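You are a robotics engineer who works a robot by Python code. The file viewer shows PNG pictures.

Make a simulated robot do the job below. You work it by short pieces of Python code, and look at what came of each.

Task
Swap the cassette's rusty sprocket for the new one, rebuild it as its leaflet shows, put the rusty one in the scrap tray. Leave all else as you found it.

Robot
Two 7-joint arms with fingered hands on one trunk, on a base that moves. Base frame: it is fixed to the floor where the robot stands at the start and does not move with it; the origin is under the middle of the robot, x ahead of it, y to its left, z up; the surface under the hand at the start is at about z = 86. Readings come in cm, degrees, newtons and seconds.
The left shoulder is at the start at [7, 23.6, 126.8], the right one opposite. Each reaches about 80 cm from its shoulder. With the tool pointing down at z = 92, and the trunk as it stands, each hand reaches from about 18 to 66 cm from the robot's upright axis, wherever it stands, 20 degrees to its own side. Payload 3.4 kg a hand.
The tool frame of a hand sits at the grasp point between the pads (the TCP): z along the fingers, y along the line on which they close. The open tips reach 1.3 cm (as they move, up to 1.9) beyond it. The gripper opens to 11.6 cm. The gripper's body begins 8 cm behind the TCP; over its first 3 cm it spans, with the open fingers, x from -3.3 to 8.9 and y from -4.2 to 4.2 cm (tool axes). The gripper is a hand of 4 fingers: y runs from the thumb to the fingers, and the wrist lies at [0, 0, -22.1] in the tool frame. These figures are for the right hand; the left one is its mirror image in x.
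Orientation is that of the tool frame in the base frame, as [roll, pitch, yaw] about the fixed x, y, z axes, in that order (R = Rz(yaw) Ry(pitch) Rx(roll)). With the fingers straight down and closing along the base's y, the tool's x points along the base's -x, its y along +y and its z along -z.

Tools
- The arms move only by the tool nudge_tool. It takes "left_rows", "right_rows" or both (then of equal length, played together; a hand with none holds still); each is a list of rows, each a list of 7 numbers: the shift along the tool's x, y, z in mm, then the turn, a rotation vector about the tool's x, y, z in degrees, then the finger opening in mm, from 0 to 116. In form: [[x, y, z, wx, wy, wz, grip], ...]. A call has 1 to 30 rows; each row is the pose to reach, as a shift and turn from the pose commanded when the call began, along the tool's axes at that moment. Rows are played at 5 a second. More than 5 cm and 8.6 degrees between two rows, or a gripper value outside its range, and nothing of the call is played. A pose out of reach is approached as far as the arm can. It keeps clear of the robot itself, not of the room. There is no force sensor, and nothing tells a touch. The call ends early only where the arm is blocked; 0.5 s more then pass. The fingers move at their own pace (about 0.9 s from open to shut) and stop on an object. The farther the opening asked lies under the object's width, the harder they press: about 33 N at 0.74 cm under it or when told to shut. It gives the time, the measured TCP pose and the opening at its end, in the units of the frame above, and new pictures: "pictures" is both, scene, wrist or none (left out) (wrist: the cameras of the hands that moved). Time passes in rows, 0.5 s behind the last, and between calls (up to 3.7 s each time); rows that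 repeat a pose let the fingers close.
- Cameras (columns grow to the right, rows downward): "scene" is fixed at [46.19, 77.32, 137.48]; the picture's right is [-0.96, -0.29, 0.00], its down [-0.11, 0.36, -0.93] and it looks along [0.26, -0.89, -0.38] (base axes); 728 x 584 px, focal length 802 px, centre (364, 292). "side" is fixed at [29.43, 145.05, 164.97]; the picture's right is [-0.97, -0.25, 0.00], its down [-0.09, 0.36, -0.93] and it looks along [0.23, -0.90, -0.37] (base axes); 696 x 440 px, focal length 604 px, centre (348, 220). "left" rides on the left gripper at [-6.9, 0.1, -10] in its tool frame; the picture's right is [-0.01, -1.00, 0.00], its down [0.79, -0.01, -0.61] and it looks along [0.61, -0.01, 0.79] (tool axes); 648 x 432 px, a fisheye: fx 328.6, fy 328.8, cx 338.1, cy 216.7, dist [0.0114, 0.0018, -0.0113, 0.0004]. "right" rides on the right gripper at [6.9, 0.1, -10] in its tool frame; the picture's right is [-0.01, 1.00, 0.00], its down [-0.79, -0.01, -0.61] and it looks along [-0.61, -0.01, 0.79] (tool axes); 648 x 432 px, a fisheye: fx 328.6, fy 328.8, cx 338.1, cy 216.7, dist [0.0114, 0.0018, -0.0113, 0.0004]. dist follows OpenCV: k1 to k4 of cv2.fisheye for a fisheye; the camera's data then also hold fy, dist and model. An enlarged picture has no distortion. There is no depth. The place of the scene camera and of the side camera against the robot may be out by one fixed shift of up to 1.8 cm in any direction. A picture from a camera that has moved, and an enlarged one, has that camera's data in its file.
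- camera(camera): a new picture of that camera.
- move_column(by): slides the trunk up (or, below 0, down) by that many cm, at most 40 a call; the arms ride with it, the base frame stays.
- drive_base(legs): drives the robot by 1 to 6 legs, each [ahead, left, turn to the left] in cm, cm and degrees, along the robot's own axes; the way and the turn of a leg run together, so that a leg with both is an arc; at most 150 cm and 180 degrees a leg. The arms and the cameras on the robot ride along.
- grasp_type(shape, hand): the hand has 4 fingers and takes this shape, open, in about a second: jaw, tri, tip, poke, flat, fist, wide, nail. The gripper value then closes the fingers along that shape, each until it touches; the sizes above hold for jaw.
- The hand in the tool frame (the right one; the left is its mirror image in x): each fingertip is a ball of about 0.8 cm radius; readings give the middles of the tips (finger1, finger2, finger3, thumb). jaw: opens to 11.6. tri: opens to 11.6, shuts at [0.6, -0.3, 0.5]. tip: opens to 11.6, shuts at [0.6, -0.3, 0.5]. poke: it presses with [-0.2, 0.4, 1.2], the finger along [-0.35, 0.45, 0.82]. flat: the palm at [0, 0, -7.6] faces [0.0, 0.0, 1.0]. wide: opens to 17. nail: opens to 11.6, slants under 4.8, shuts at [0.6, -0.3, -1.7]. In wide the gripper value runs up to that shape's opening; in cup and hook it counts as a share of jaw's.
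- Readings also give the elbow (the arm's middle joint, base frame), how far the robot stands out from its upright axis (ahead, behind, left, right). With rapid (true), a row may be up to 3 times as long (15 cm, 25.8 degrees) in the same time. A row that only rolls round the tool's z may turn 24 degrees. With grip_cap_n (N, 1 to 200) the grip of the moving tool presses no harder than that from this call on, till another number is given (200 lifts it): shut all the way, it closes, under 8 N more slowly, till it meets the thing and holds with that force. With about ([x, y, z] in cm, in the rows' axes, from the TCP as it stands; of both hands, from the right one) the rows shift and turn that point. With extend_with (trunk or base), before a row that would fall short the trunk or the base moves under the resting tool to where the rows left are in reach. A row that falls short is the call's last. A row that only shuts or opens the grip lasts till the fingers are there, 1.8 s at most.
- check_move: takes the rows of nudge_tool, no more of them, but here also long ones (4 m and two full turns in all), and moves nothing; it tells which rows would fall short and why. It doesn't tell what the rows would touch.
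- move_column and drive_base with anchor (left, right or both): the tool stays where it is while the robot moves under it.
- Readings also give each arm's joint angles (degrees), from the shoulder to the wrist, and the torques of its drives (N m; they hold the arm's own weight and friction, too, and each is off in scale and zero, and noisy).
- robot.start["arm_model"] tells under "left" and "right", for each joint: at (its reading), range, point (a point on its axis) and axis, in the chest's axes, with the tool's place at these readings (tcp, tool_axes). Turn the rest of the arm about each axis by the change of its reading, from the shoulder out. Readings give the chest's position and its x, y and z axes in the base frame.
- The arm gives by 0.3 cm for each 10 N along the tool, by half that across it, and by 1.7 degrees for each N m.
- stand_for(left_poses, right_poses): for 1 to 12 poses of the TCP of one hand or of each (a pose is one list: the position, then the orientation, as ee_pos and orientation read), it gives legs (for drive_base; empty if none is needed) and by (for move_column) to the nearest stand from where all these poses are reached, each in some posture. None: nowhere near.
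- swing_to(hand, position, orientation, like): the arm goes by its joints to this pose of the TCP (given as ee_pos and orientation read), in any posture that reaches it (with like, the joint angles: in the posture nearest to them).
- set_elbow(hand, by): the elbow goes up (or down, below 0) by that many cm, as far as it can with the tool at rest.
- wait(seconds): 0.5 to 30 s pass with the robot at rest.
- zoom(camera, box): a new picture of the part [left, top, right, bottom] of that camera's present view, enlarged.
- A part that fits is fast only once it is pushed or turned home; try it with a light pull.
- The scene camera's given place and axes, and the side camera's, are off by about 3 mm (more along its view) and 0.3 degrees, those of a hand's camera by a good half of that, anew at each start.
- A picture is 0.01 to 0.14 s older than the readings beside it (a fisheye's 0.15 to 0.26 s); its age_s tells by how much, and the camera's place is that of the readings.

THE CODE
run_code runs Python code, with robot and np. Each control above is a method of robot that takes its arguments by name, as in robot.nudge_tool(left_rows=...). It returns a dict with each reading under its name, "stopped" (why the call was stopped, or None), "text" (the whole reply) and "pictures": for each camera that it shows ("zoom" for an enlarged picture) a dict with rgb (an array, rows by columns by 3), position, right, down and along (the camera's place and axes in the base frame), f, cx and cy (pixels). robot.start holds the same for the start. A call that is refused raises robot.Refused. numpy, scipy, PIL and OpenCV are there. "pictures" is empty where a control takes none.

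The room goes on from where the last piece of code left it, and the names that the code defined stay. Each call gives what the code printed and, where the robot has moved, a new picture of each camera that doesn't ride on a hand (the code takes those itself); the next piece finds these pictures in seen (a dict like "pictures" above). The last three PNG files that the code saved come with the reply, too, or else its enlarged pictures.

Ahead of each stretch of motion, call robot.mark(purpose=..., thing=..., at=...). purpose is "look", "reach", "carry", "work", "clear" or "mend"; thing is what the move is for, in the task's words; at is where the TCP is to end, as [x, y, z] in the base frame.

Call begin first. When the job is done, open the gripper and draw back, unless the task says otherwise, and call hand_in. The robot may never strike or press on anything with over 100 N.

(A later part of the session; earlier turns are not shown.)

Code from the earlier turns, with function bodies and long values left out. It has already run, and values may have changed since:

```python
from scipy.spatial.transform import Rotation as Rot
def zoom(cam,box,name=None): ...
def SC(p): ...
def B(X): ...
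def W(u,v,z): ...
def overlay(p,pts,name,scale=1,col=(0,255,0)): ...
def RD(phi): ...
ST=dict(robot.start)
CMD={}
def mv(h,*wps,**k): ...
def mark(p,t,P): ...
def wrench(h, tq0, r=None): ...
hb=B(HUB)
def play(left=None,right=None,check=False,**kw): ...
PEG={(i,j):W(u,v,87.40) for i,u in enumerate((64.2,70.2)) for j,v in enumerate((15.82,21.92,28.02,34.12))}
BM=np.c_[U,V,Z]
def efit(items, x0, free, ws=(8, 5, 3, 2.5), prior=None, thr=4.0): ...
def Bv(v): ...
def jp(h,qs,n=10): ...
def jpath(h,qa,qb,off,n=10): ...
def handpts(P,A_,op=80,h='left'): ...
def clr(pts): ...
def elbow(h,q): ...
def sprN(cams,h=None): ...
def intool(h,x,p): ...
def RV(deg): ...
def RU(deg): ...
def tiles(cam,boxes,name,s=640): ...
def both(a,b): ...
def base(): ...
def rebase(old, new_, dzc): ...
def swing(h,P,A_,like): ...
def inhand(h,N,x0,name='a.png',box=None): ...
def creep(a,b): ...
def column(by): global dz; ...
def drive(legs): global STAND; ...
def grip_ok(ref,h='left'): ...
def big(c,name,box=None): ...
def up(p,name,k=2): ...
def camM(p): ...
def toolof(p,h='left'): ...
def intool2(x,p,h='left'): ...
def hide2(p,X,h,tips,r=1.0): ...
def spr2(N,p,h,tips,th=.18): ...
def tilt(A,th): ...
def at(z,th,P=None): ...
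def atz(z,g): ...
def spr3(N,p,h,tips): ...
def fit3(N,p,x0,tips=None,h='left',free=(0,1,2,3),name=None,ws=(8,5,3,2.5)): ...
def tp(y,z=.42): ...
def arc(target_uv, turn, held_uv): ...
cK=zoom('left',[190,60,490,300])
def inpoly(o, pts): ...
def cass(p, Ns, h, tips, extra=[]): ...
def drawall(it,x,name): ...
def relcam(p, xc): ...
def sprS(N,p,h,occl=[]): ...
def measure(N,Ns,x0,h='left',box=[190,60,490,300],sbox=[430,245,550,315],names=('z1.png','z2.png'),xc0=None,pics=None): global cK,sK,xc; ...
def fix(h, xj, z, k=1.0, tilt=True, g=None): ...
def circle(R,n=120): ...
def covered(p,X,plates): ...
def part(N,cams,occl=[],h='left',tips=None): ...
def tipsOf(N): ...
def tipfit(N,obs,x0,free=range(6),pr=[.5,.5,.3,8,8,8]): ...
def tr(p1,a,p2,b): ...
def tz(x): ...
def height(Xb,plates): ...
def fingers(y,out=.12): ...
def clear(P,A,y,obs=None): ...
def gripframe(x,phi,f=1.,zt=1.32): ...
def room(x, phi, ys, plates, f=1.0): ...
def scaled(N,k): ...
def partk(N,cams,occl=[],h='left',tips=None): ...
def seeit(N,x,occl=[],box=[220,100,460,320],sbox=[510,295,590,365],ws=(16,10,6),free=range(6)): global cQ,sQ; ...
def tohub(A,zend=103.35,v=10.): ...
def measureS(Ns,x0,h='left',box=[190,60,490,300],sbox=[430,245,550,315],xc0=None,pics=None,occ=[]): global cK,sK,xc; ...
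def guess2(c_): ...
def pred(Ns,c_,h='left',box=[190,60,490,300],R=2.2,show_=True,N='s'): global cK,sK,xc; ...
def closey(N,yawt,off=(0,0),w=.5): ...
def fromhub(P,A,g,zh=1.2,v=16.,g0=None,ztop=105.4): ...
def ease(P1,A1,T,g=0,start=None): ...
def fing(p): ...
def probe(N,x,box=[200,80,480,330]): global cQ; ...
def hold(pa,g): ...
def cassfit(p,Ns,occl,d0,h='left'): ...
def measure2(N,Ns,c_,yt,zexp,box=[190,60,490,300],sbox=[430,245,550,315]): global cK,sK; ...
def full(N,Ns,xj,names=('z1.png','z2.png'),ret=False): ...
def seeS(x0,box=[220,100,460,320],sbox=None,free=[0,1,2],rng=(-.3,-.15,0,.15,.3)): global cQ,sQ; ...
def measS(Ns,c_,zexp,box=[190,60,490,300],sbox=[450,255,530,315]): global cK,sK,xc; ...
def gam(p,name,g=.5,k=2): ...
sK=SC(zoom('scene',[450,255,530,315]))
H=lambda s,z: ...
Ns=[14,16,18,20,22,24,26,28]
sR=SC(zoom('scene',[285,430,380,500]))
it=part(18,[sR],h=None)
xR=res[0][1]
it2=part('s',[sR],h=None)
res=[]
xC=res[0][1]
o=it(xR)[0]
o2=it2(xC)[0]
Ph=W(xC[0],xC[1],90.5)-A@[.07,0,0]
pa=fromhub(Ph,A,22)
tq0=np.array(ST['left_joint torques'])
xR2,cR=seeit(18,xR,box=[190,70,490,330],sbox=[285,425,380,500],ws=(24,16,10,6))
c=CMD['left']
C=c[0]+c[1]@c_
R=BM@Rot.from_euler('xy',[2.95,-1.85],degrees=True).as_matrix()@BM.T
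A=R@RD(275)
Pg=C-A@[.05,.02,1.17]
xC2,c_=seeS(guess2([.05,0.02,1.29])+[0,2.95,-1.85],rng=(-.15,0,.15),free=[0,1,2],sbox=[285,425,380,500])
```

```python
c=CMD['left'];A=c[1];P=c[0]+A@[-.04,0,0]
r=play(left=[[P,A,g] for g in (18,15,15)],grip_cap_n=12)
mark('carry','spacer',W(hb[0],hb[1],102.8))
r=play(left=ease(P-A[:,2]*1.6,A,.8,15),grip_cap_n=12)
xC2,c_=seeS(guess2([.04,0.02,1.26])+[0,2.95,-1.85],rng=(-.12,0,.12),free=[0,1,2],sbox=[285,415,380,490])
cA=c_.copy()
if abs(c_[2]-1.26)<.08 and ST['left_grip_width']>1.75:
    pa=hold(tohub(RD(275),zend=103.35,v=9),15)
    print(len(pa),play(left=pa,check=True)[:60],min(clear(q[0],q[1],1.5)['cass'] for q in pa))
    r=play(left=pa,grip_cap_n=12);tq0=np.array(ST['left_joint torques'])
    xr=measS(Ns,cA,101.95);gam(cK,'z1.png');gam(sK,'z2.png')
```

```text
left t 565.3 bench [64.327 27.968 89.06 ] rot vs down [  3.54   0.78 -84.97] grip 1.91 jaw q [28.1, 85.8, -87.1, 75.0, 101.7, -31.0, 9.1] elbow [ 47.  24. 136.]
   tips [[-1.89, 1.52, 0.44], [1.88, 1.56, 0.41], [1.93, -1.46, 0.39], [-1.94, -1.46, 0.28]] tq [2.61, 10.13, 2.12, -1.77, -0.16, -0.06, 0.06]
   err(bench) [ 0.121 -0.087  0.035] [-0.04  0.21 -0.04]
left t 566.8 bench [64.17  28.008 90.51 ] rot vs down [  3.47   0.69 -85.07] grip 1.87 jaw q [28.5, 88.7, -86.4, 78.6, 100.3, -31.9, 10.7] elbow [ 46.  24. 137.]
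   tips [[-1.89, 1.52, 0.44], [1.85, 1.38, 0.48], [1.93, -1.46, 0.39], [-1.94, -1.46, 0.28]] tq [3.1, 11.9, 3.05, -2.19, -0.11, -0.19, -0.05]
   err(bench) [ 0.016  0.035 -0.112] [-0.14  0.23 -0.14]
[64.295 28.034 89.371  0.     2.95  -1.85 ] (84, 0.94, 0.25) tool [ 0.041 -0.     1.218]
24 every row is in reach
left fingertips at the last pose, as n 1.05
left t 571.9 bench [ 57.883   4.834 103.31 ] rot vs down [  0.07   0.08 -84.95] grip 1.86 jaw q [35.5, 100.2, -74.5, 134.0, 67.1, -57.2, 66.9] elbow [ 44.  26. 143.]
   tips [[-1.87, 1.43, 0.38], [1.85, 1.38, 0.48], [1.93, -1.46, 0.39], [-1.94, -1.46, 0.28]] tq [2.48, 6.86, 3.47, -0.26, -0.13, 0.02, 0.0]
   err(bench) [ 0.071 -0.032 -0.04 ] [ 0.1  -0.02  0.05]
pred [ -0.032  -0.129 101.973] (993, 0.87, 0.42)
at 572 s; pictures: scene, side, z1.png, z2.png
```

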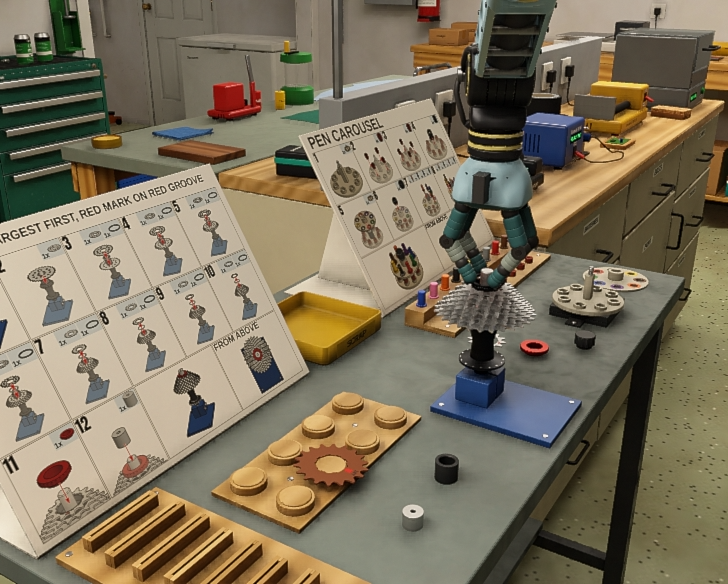

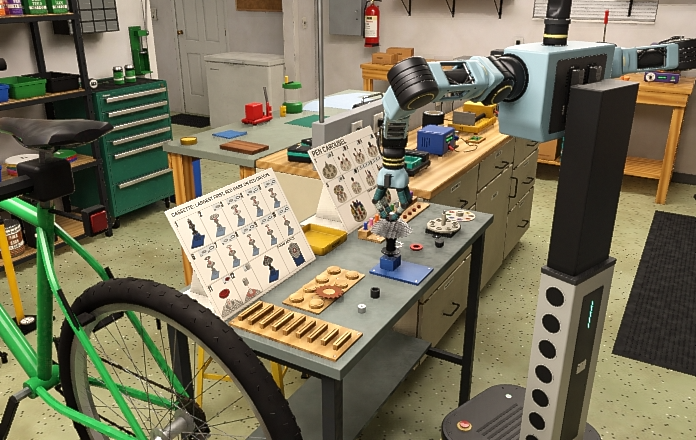

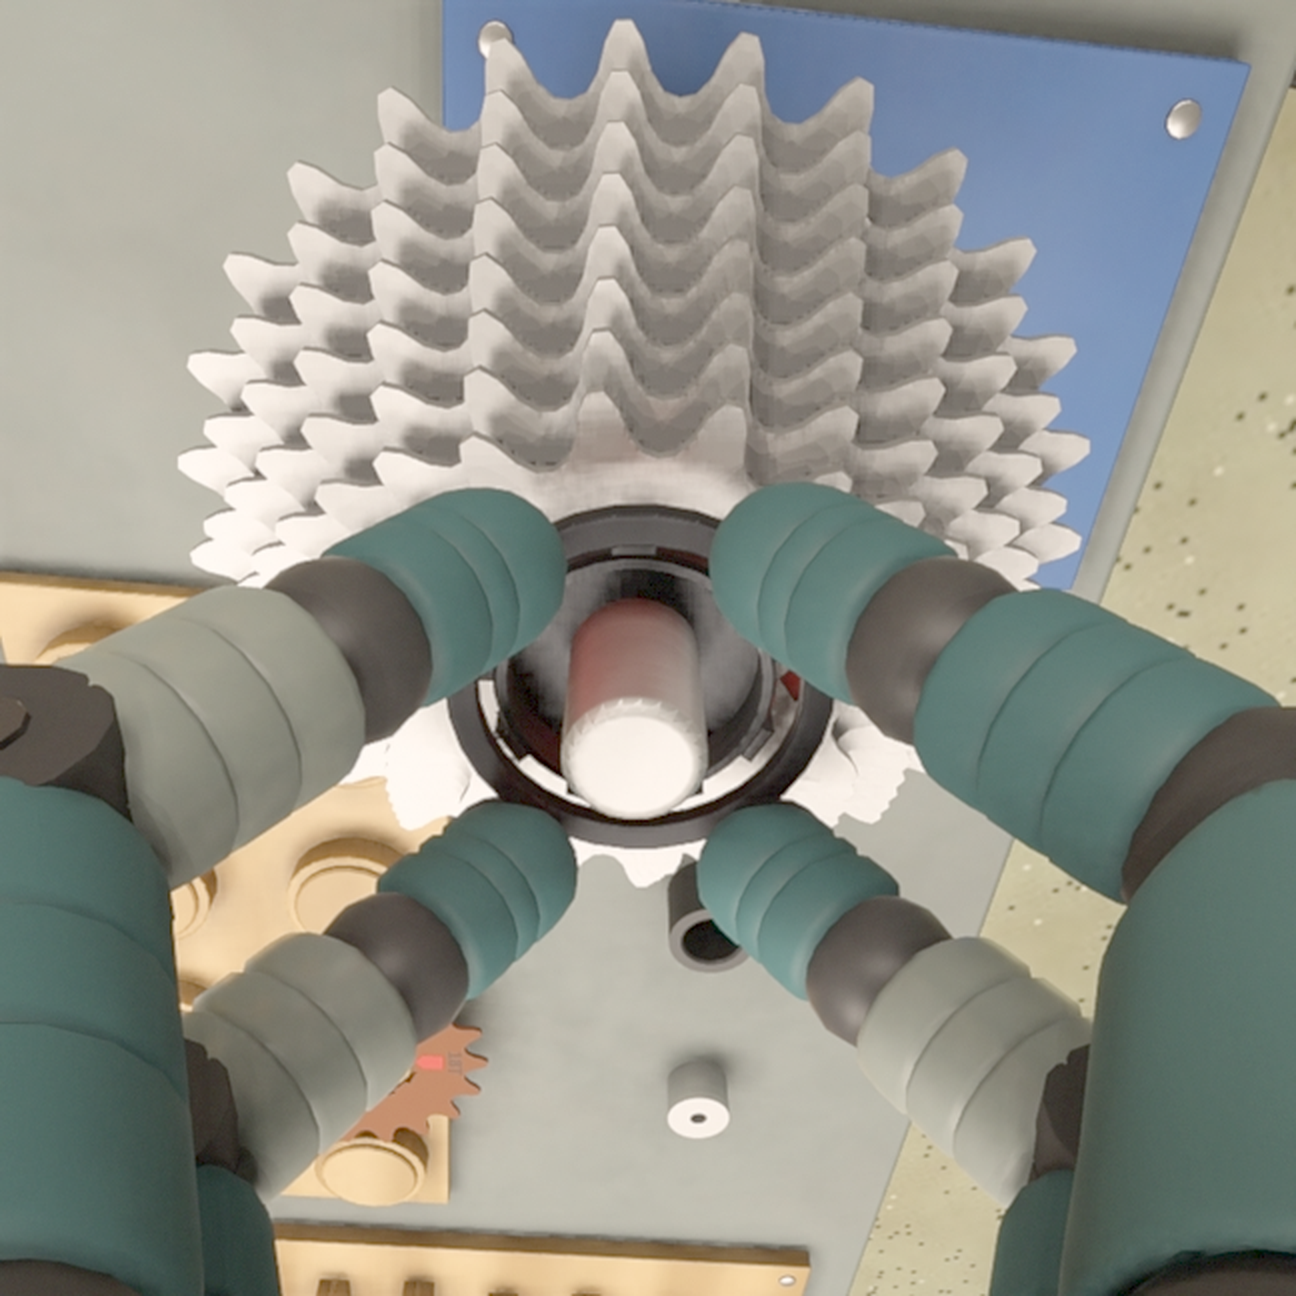

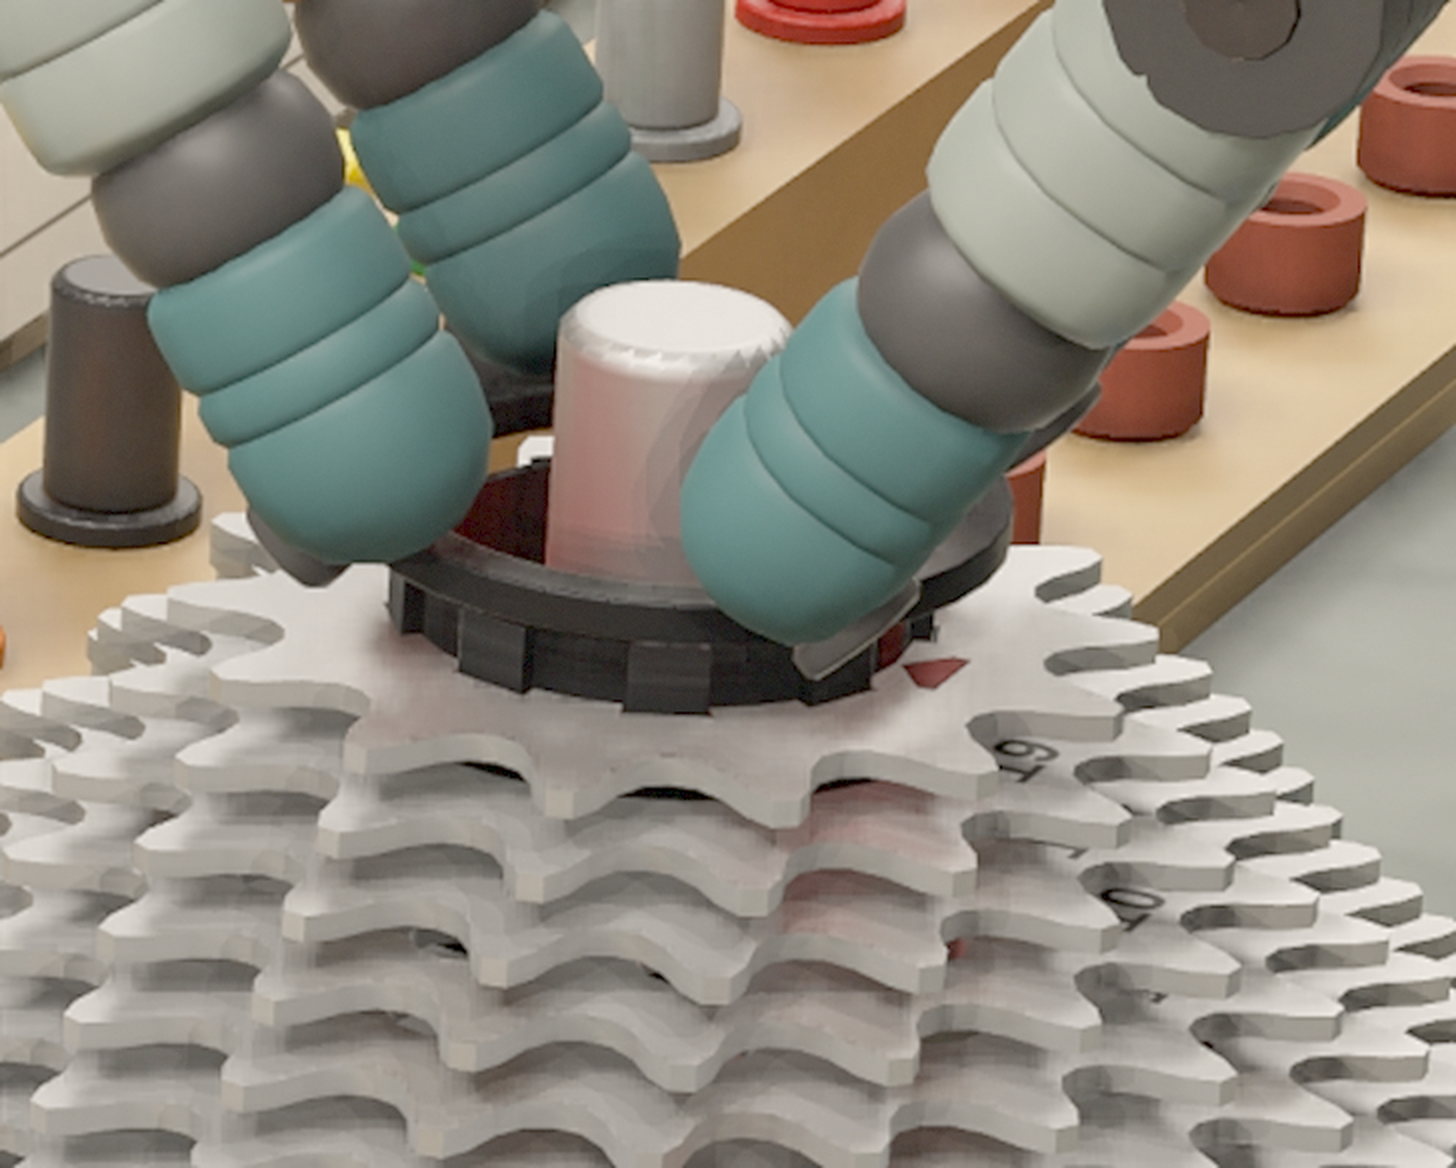

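```python
mark('work','spacer',W(hb[0],hb[1],102.6))
c=CMD['left'];P=c[0]+W(.045,.115,0)
r=play(left=hold(mv('left',(P-[0,0,.08],c[1],15,.5),(P-[0,0,.68],c[1],15,1.2),blend=1),15),grip_cap_n=12);print(wrench('left',tq0))
xr=measS(Ns,cA,101.38);gam(cK,'z1.png');gam(sK,'z2.png')
```

```text
left t 573.1 bench [ 57.875   4.936 102.69 ] rot vs down [ -0.     0.   -84.95] grip 1.86 jaw q [34.9, 99.6, -75.0, 133.2, 66.3, -56.3, 67.0] elbow [ 44.  25. 143.]
   tips [[-1.97, 1.49, 0.43], [1.85, 1.38, 0.48], [1.93, -1.46, 0.39], [-1.94, -1.46, 0.28]] tq [1.99, 7.38, 3.27, 0.2, -0.11, -0.37, 0.05]
   err(bench) [ 0.019 -0.045  0.02 ] [0.   0.   0.05]
[-1.92  0.17  1.92  0.14 -0.08  0.03]
pred [ -0.014   0.021 101.411] (958, 0.85, 0.49)
at 573 s; pictures: scene, side, z1.png, z2.png
```

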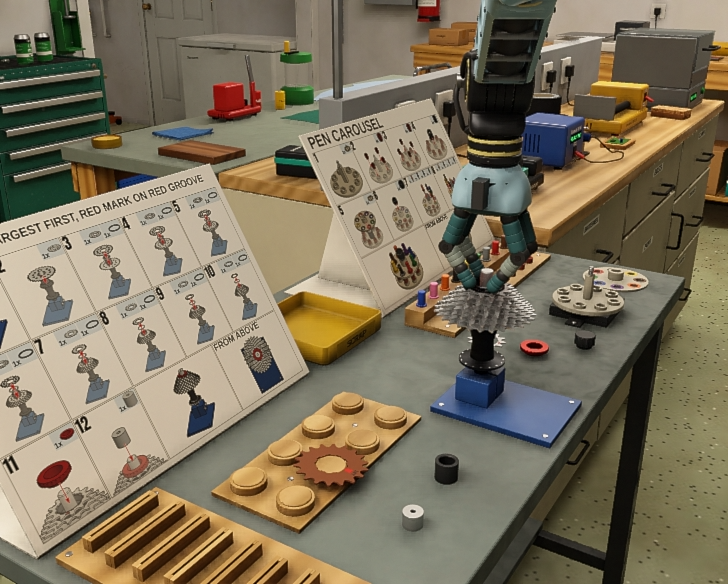

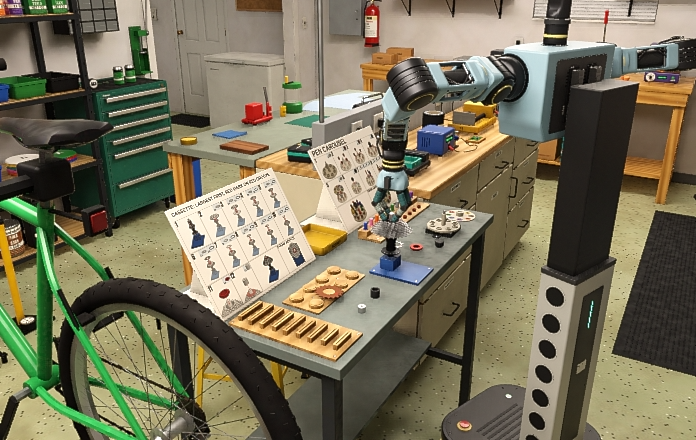

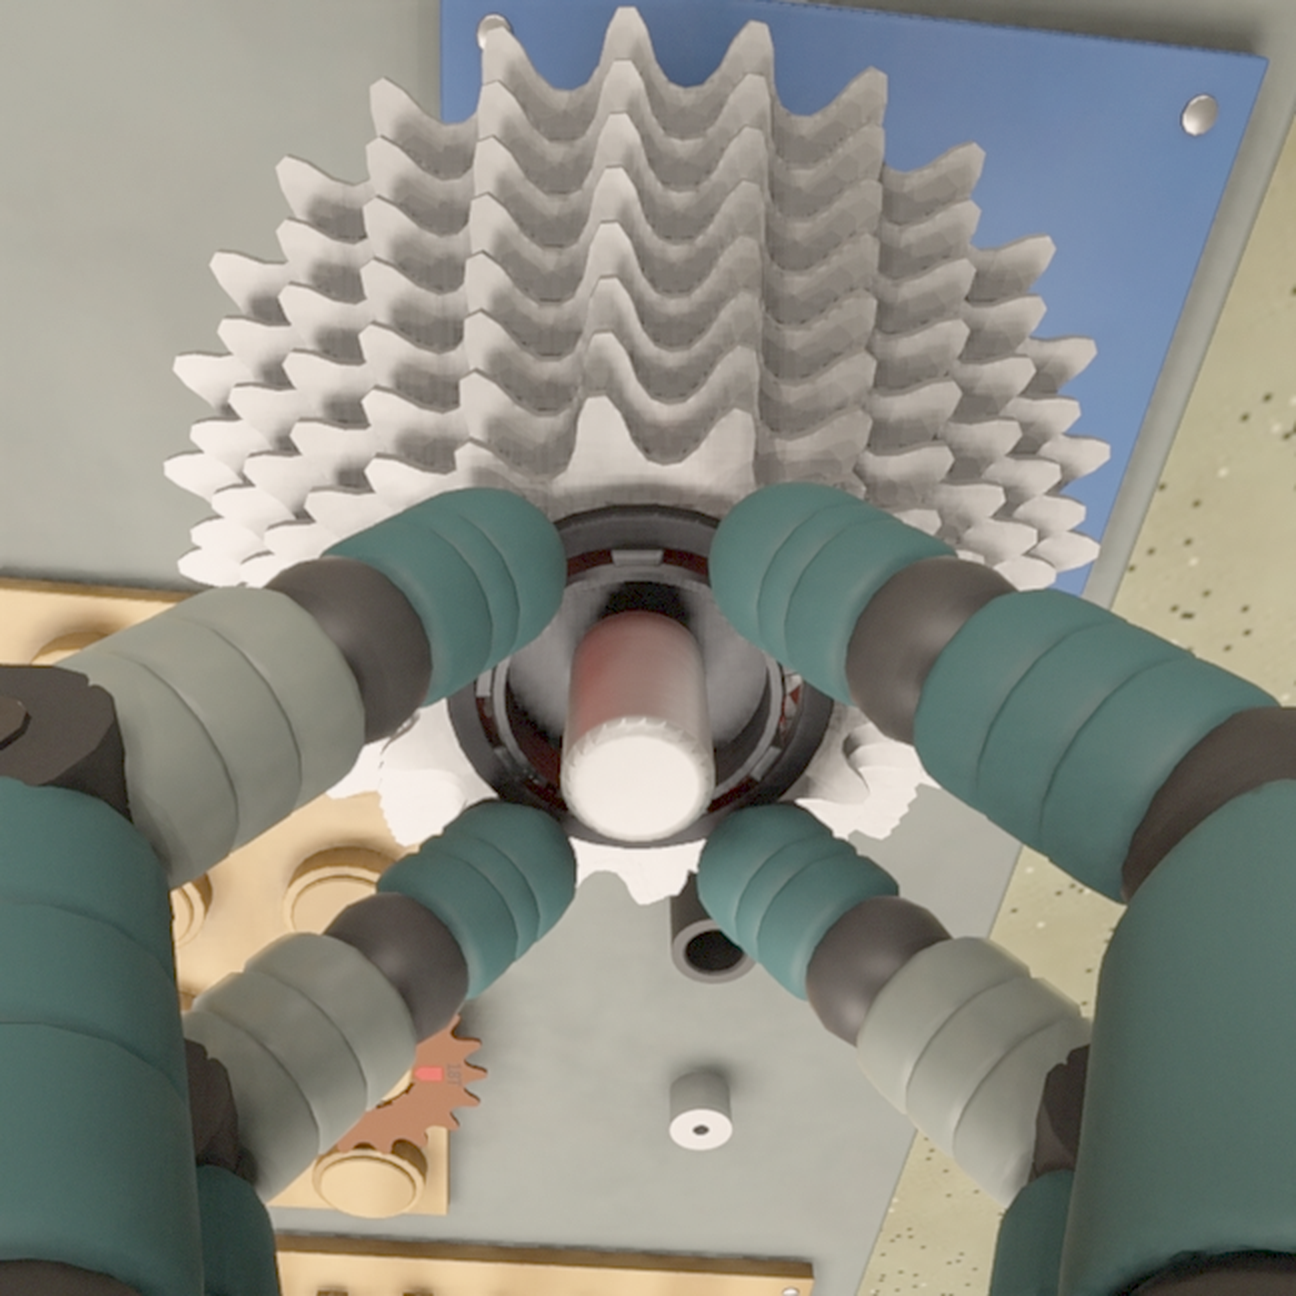

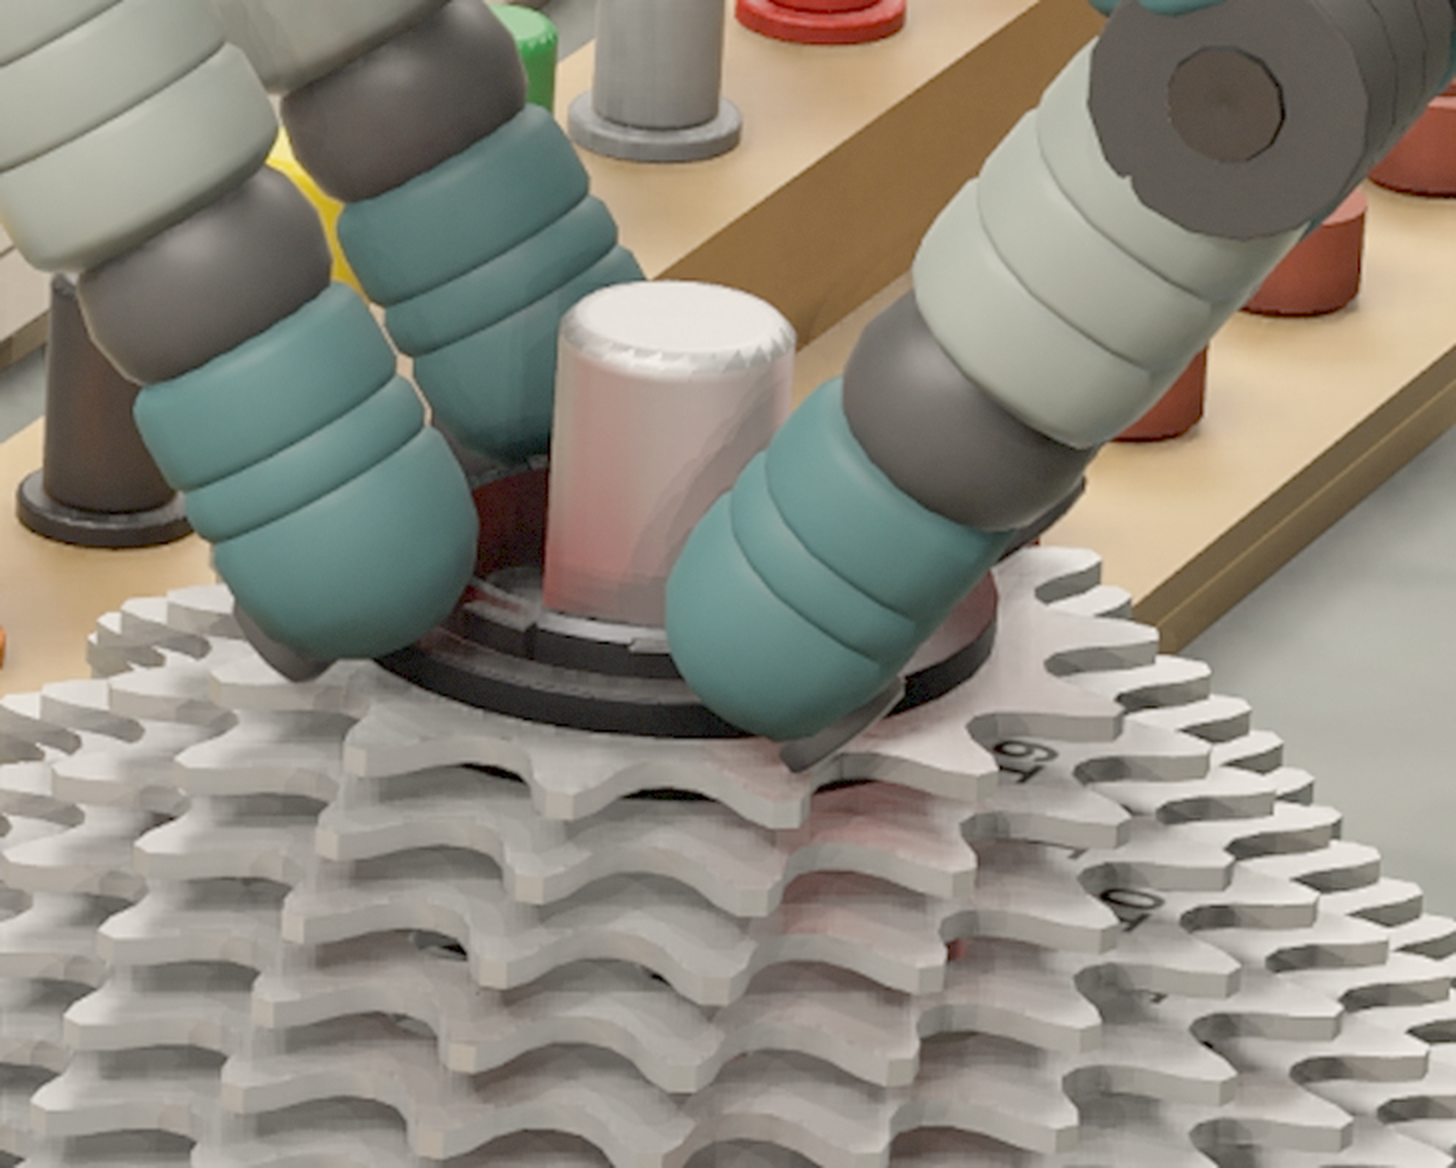

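```python
c=CMD['left'];mark('clear','spacer',c[0]+[0,0,2.8])
r=play(left=[[c[0]+[0,0,.03],c[1],21],[c[0]+[0,0,.15],c[1],25]],grip_cap_n=30)
A=RD(271);Ph=W(64.32,-11.58,88.6)
pa=fromhub(Ph,A,36)
print(len(pa),play(left=pa,check=True)[:60],[clear(q[0],q[1],q[2]/20+.8)['cass'] for q in pa])
mark('reach','12T sprocket',Ph-[0,0,1.3])
r=play(left=pa,grip_cap_n=30);tq0=np.array(ST['left_joint torques'])
x12,c_=seeit(12,[64.32,-11.58,85.98,0,0,0],sbox=None,ws=(24,16,10,6))
sK=SC(zoom('scene',[450,255,530,315]));it=part('s',[sK],h=None);xs=[hb[0],hb[1],101.38,0,0,0];o=it(xs)[0]
sg=dict(sK);sg['rgb']=(np.clip(sK['rgb']/255.,0,1)**.55*255).astype(np.uint8);overlay(sg,o[1][o[3]],'z2.png',2)
```

```text
left t 574.1 bench [ 57.797   5.142 102.82 ] rot vs down [  0.07   0.08 -84.95] grip 2.47 jaw q [34.9, 99.8, -75.0, 133.3, 66.4, -56.4, 66.9] elbow [ 44.  26. 143.]
   tips [[-1.92, 2.13, 0.5], [1.9, 2.17, 0.49], [1.91, -2.11, 0.52], [-1.94, -2.05, 0.46]] tq [2.86, 7.87, 4.04, 0.04, -0.09, -0.11, -0.04]
   err(bench) [-0.06   0.161 -0.   ] [ 0.1  -0.02  0.05]
15 every row is in reach
left fingertips at the last pose, as n [0.86, 1.83, 2.82, 3.25, 2.95, 2.06, 2.7, 4.22, 5.12, 6.0, 6.91, 7.88, 8.56, 8.97, 9.09]
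left t 577.5 bench [ 64.224 -11.577  88.53 ] rot vs down [ -0.31   0.15 -88.95] grip 3.4 jaw q [36.0, 49.2, -76.4, 95.2, 51.7, -65.9, 71.1] elbow [ 53.  13. 125.]
   tips [[-1.96, 2.62, 0.58], [1.77, 2.63, 0.5], [1.89, -2.55, 0.51], [-1.95, -2.48, 0.47]] tq [7.26, 3.95, 4.51, 1.48, -0.19, -0.02, 0.0]
   err(bench) [-0.096  0.003 -0.07 ] [-0.02  0.32  0.05]
[ 64.18 -11.4   85.83  -0.12   0.14  -0.2 ] (198, 0.97, 0.26) tool [ 0.32  -0.072  2.643] yaw -88.8 normal [ 0.    -0.003]
at 578 s; pictures: scene, side, z1.png, z2.png
```

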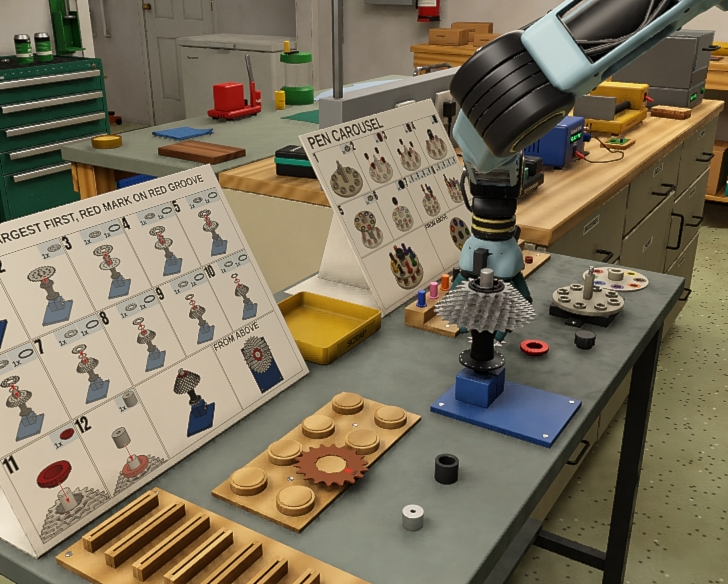

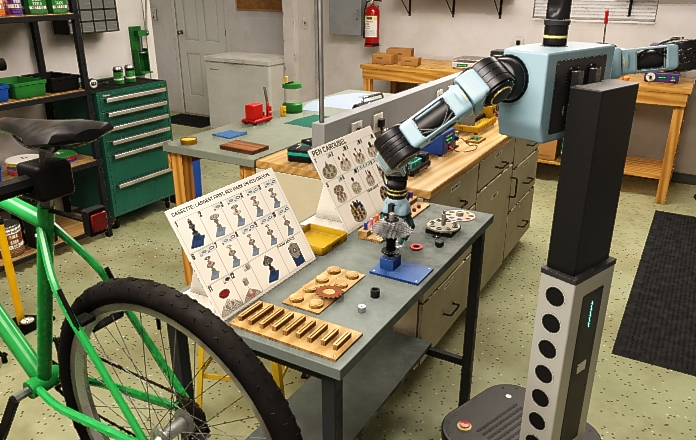

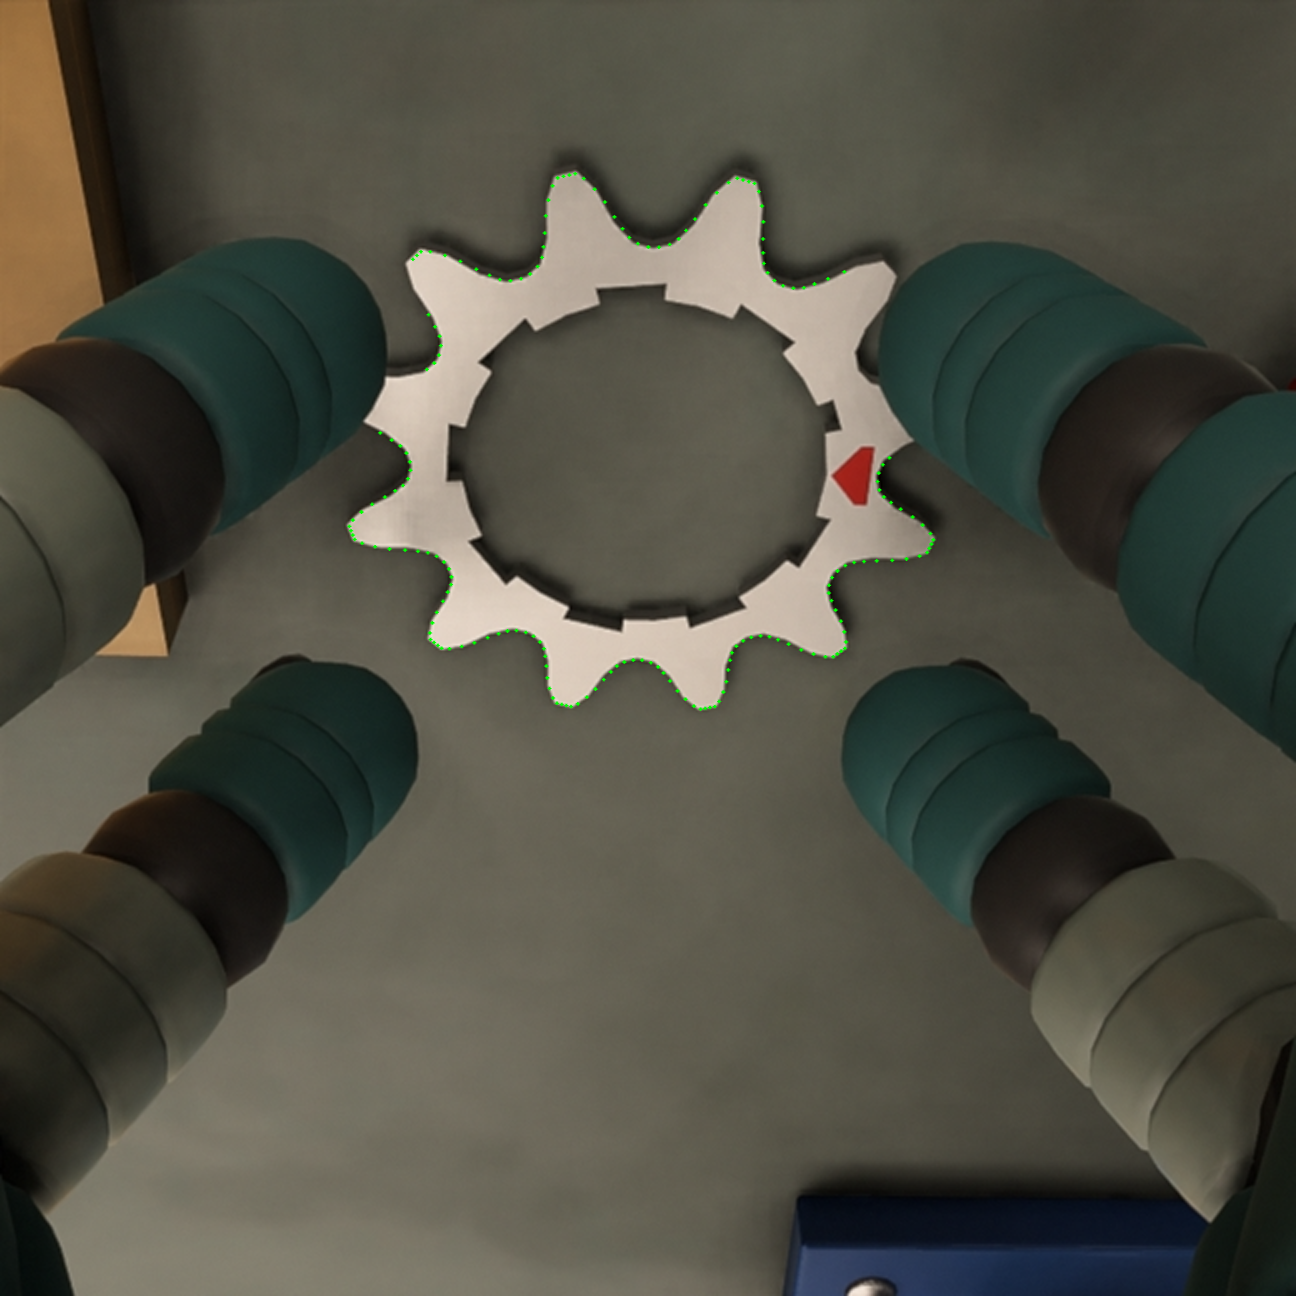

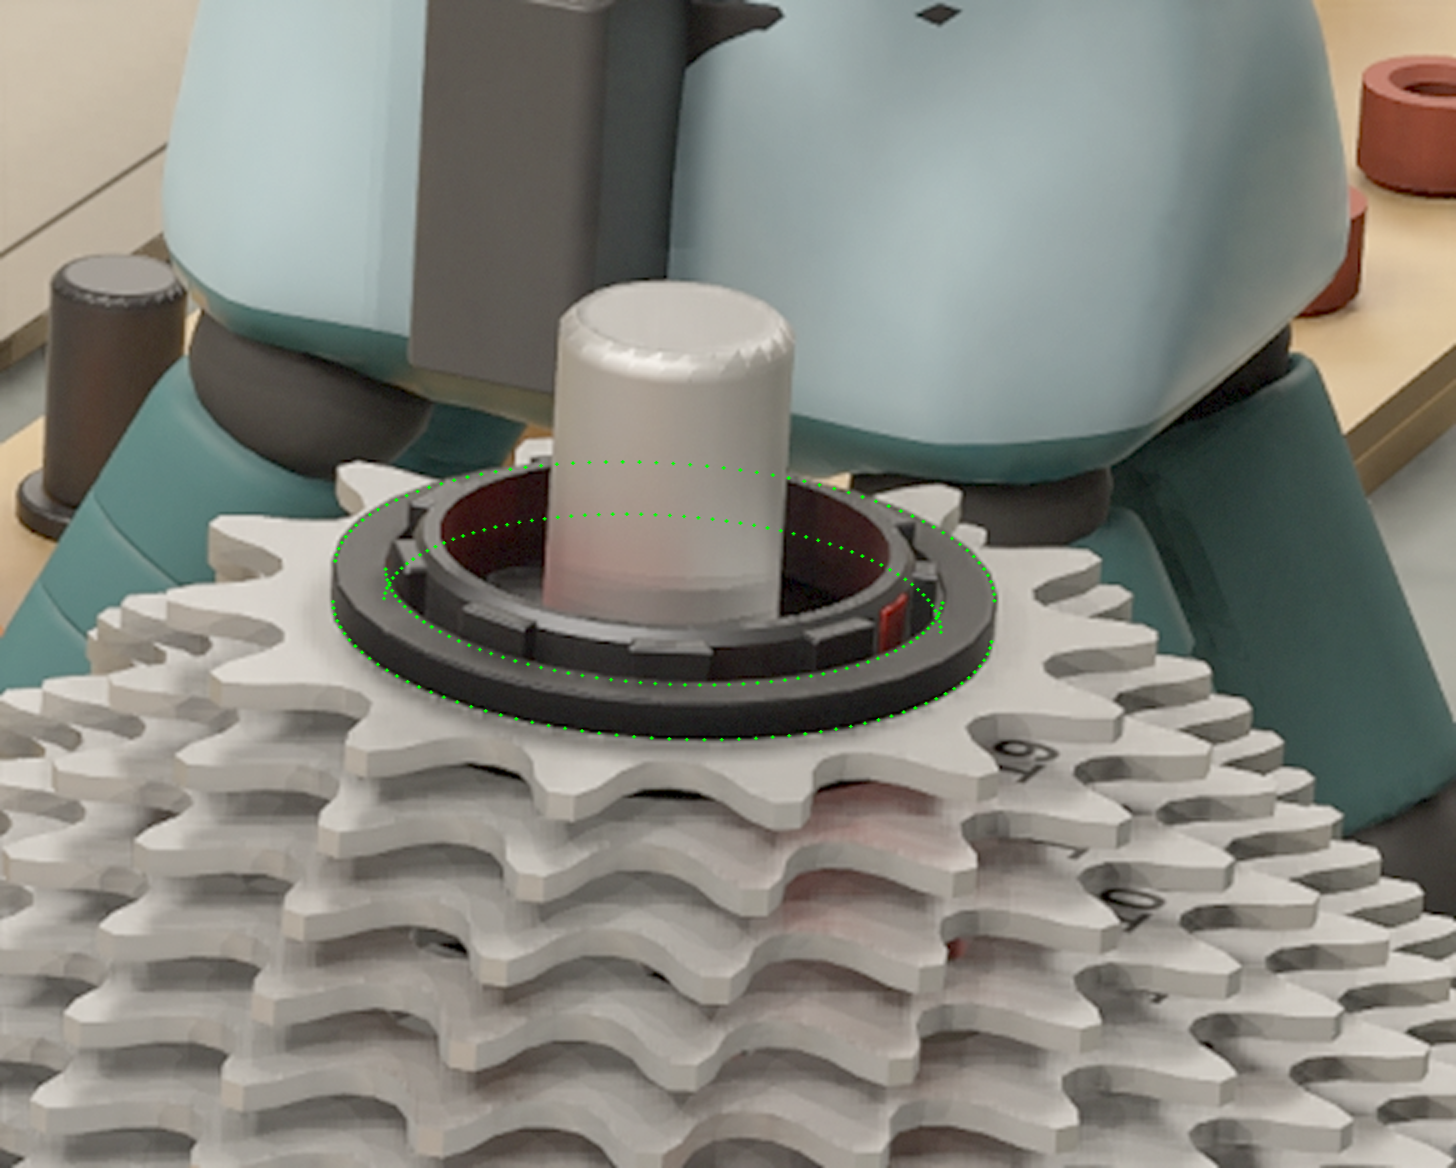

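```python
P0,A0,_=CMD['left'];Pg=P0+A0@(c_-np.array([.05,.01,1.05]));print(B(Pg))
mark('reach','12T sprocket',Pg)
r=play(left=ease(Pg,A0,0.8,36))
print(wrench('left',tq0))
xq,cq=probe(12,x12)
```

```text
[ 64.233 -11.312  87.007]
left t 578.9 bench [ 64.284 -11.529  87.25 ] rot vs down [ -0.16  -0.16 -89.05] grip 3.59 jaw q [35.0, 48.2, -76.6, 92.7, 51.1, -64.0, 70.3] elbow [ 53.  13. 124.]
   tips [[-1.96, 2.62, 0.58], [1.9, 2.6, 0.41], [1.91, -2.6, 0.35], [-1.91, -2.64, 0.49]] tq [4.76, 3.57, 1.79, -0.68, -0.22, -0.17, -0.01]
   err(bench) [ 0.051 -0.217  0.243] [-0.19  0.05 -0.05]
[  0.8   -0.16 -10.65   0.14   0.18  -0.01]
t 578.9 open 3.59 tool [0.175 0.011 1.354] yaw -88.82 n [0.001 0.001] (186, 0.97, 0.25) [(211.4, 171.2), (224.3, 346.3), (405.0, 347.4), (420.6, 173.7)]
at 579 s; pictures: scene, side, z1.png
```

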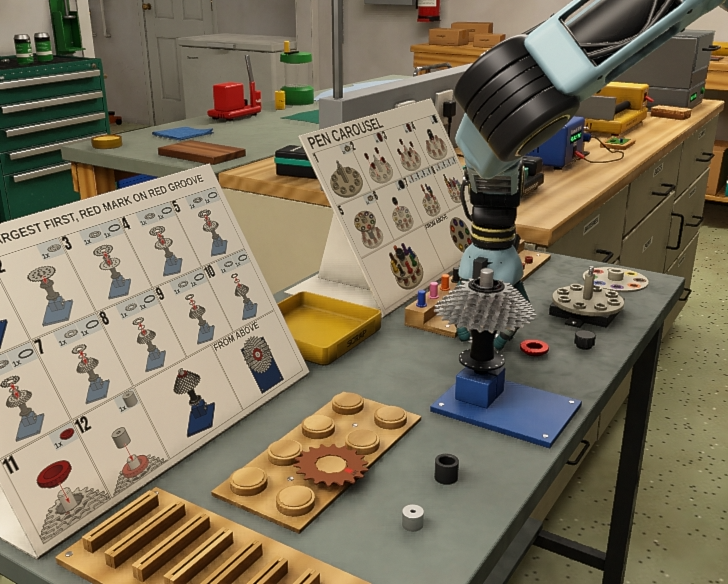

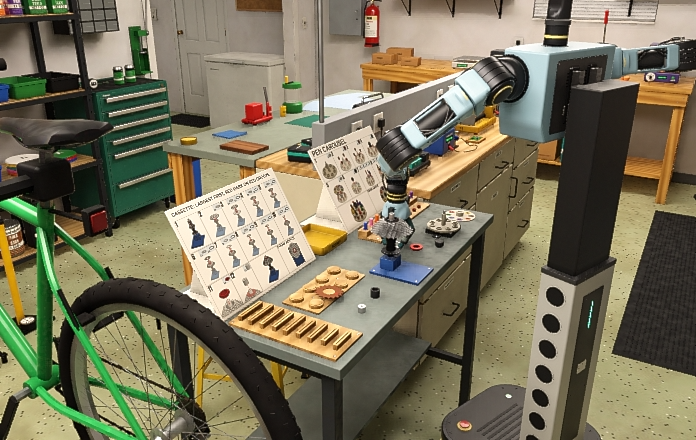

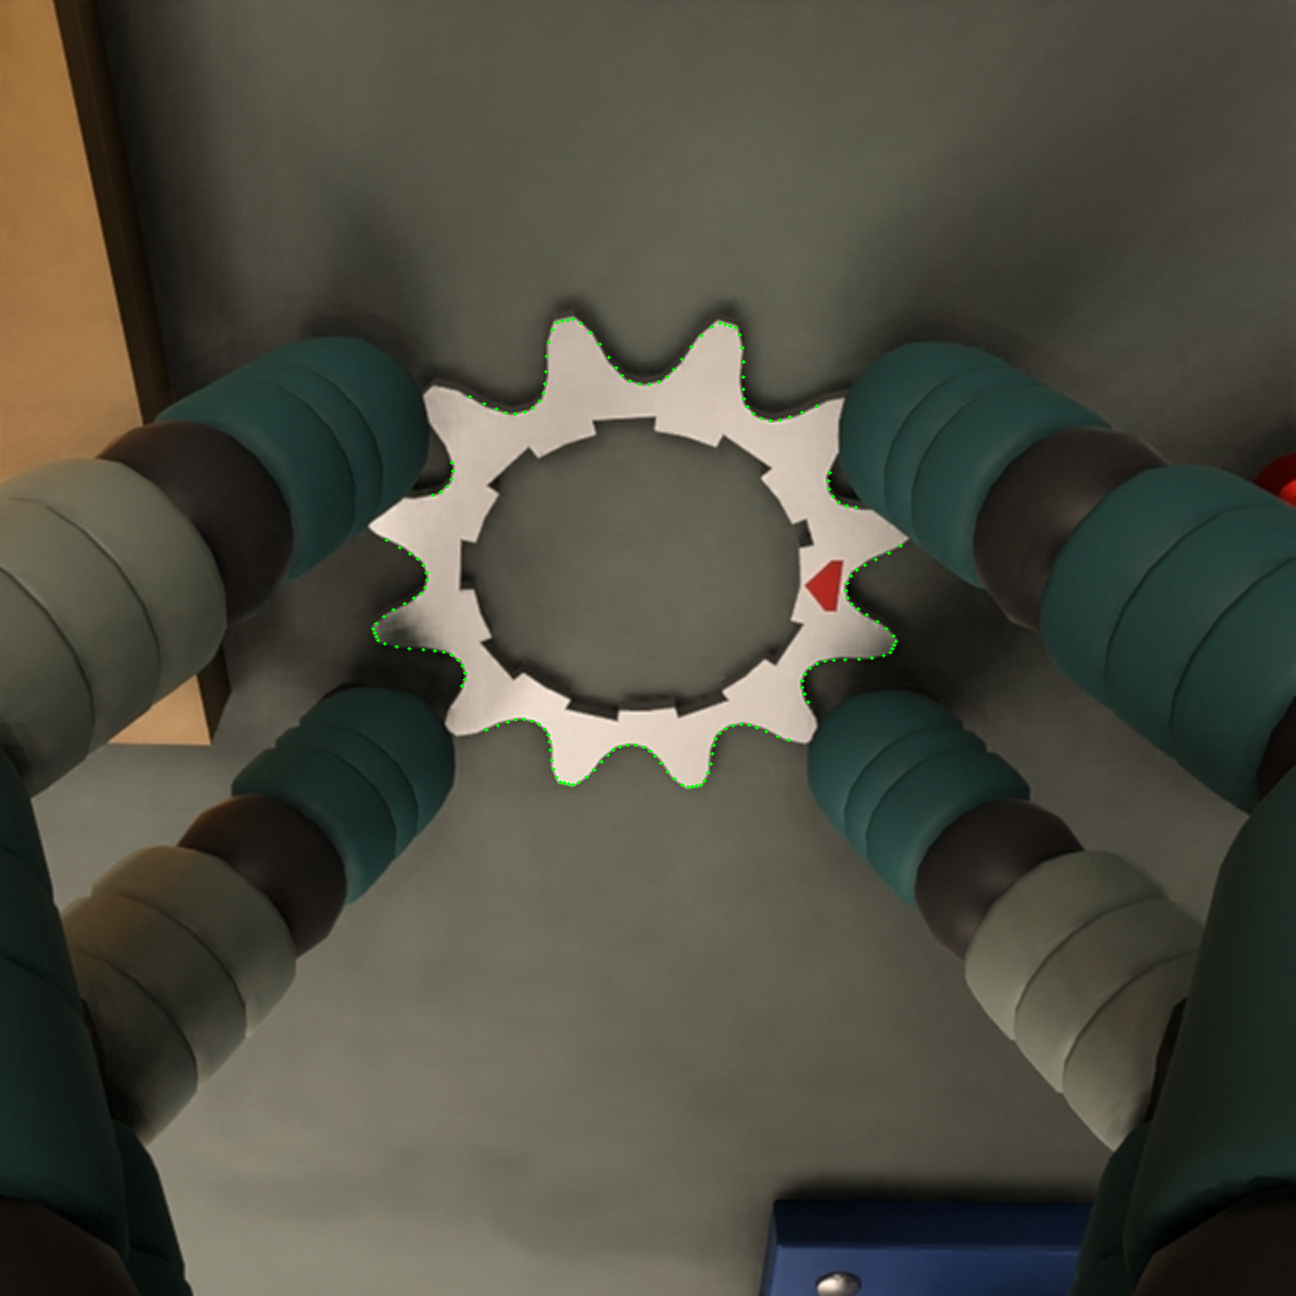

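```python
P0,A0,_=CMD['left'];P1=P0+A0@np.array([.1,0,0])
r=play(left=[[P1,A0,36.],[P1,A0,32.],[P1,A0,28.],[P1,A0,28.],[P1,A0,28.]],grip_cap_n=30)
print(wrench('left',tq0))
xq,cq=probe(12,x12)
```

```text
left t 580.4 bench [ 64.292 -11.558  87.25 ] rot vs down [  0.    -0.16 -89.05] grip 3.12 jaw q [34.9, 48.2, -76.7, 92.7, 50.9, -63.9, 70.4] elbow [ 53.  13. 124.]
   tips [[-1.81, 2.06, 0.43], [1.85, 2.06, 0.32], [1.95, -2.13, 0.41], [-1.98, -2.08, 0.28]] tq [4.39, 5.13, 1.81, -0.35, -0.14, -0.23, -0.01]
   err(bench) [ 0.06  -0.346  0.243] [-0.12 -0.07 -0.05]
[-0.83  1.59 -8.81 -0.16 -0.01 -0.01]
t 580.4 open 3.12 tool [ 0.114 -0.014  1.274] yaw -88.84 n [-0.002  0.003] (135, 0.98, 0.26) [(238.7, 173.4), (248.8, 349.6), (386.9, 350.0), (395.6, 169.8)]
at 580 s; pictures: scene, side, z1.png
```

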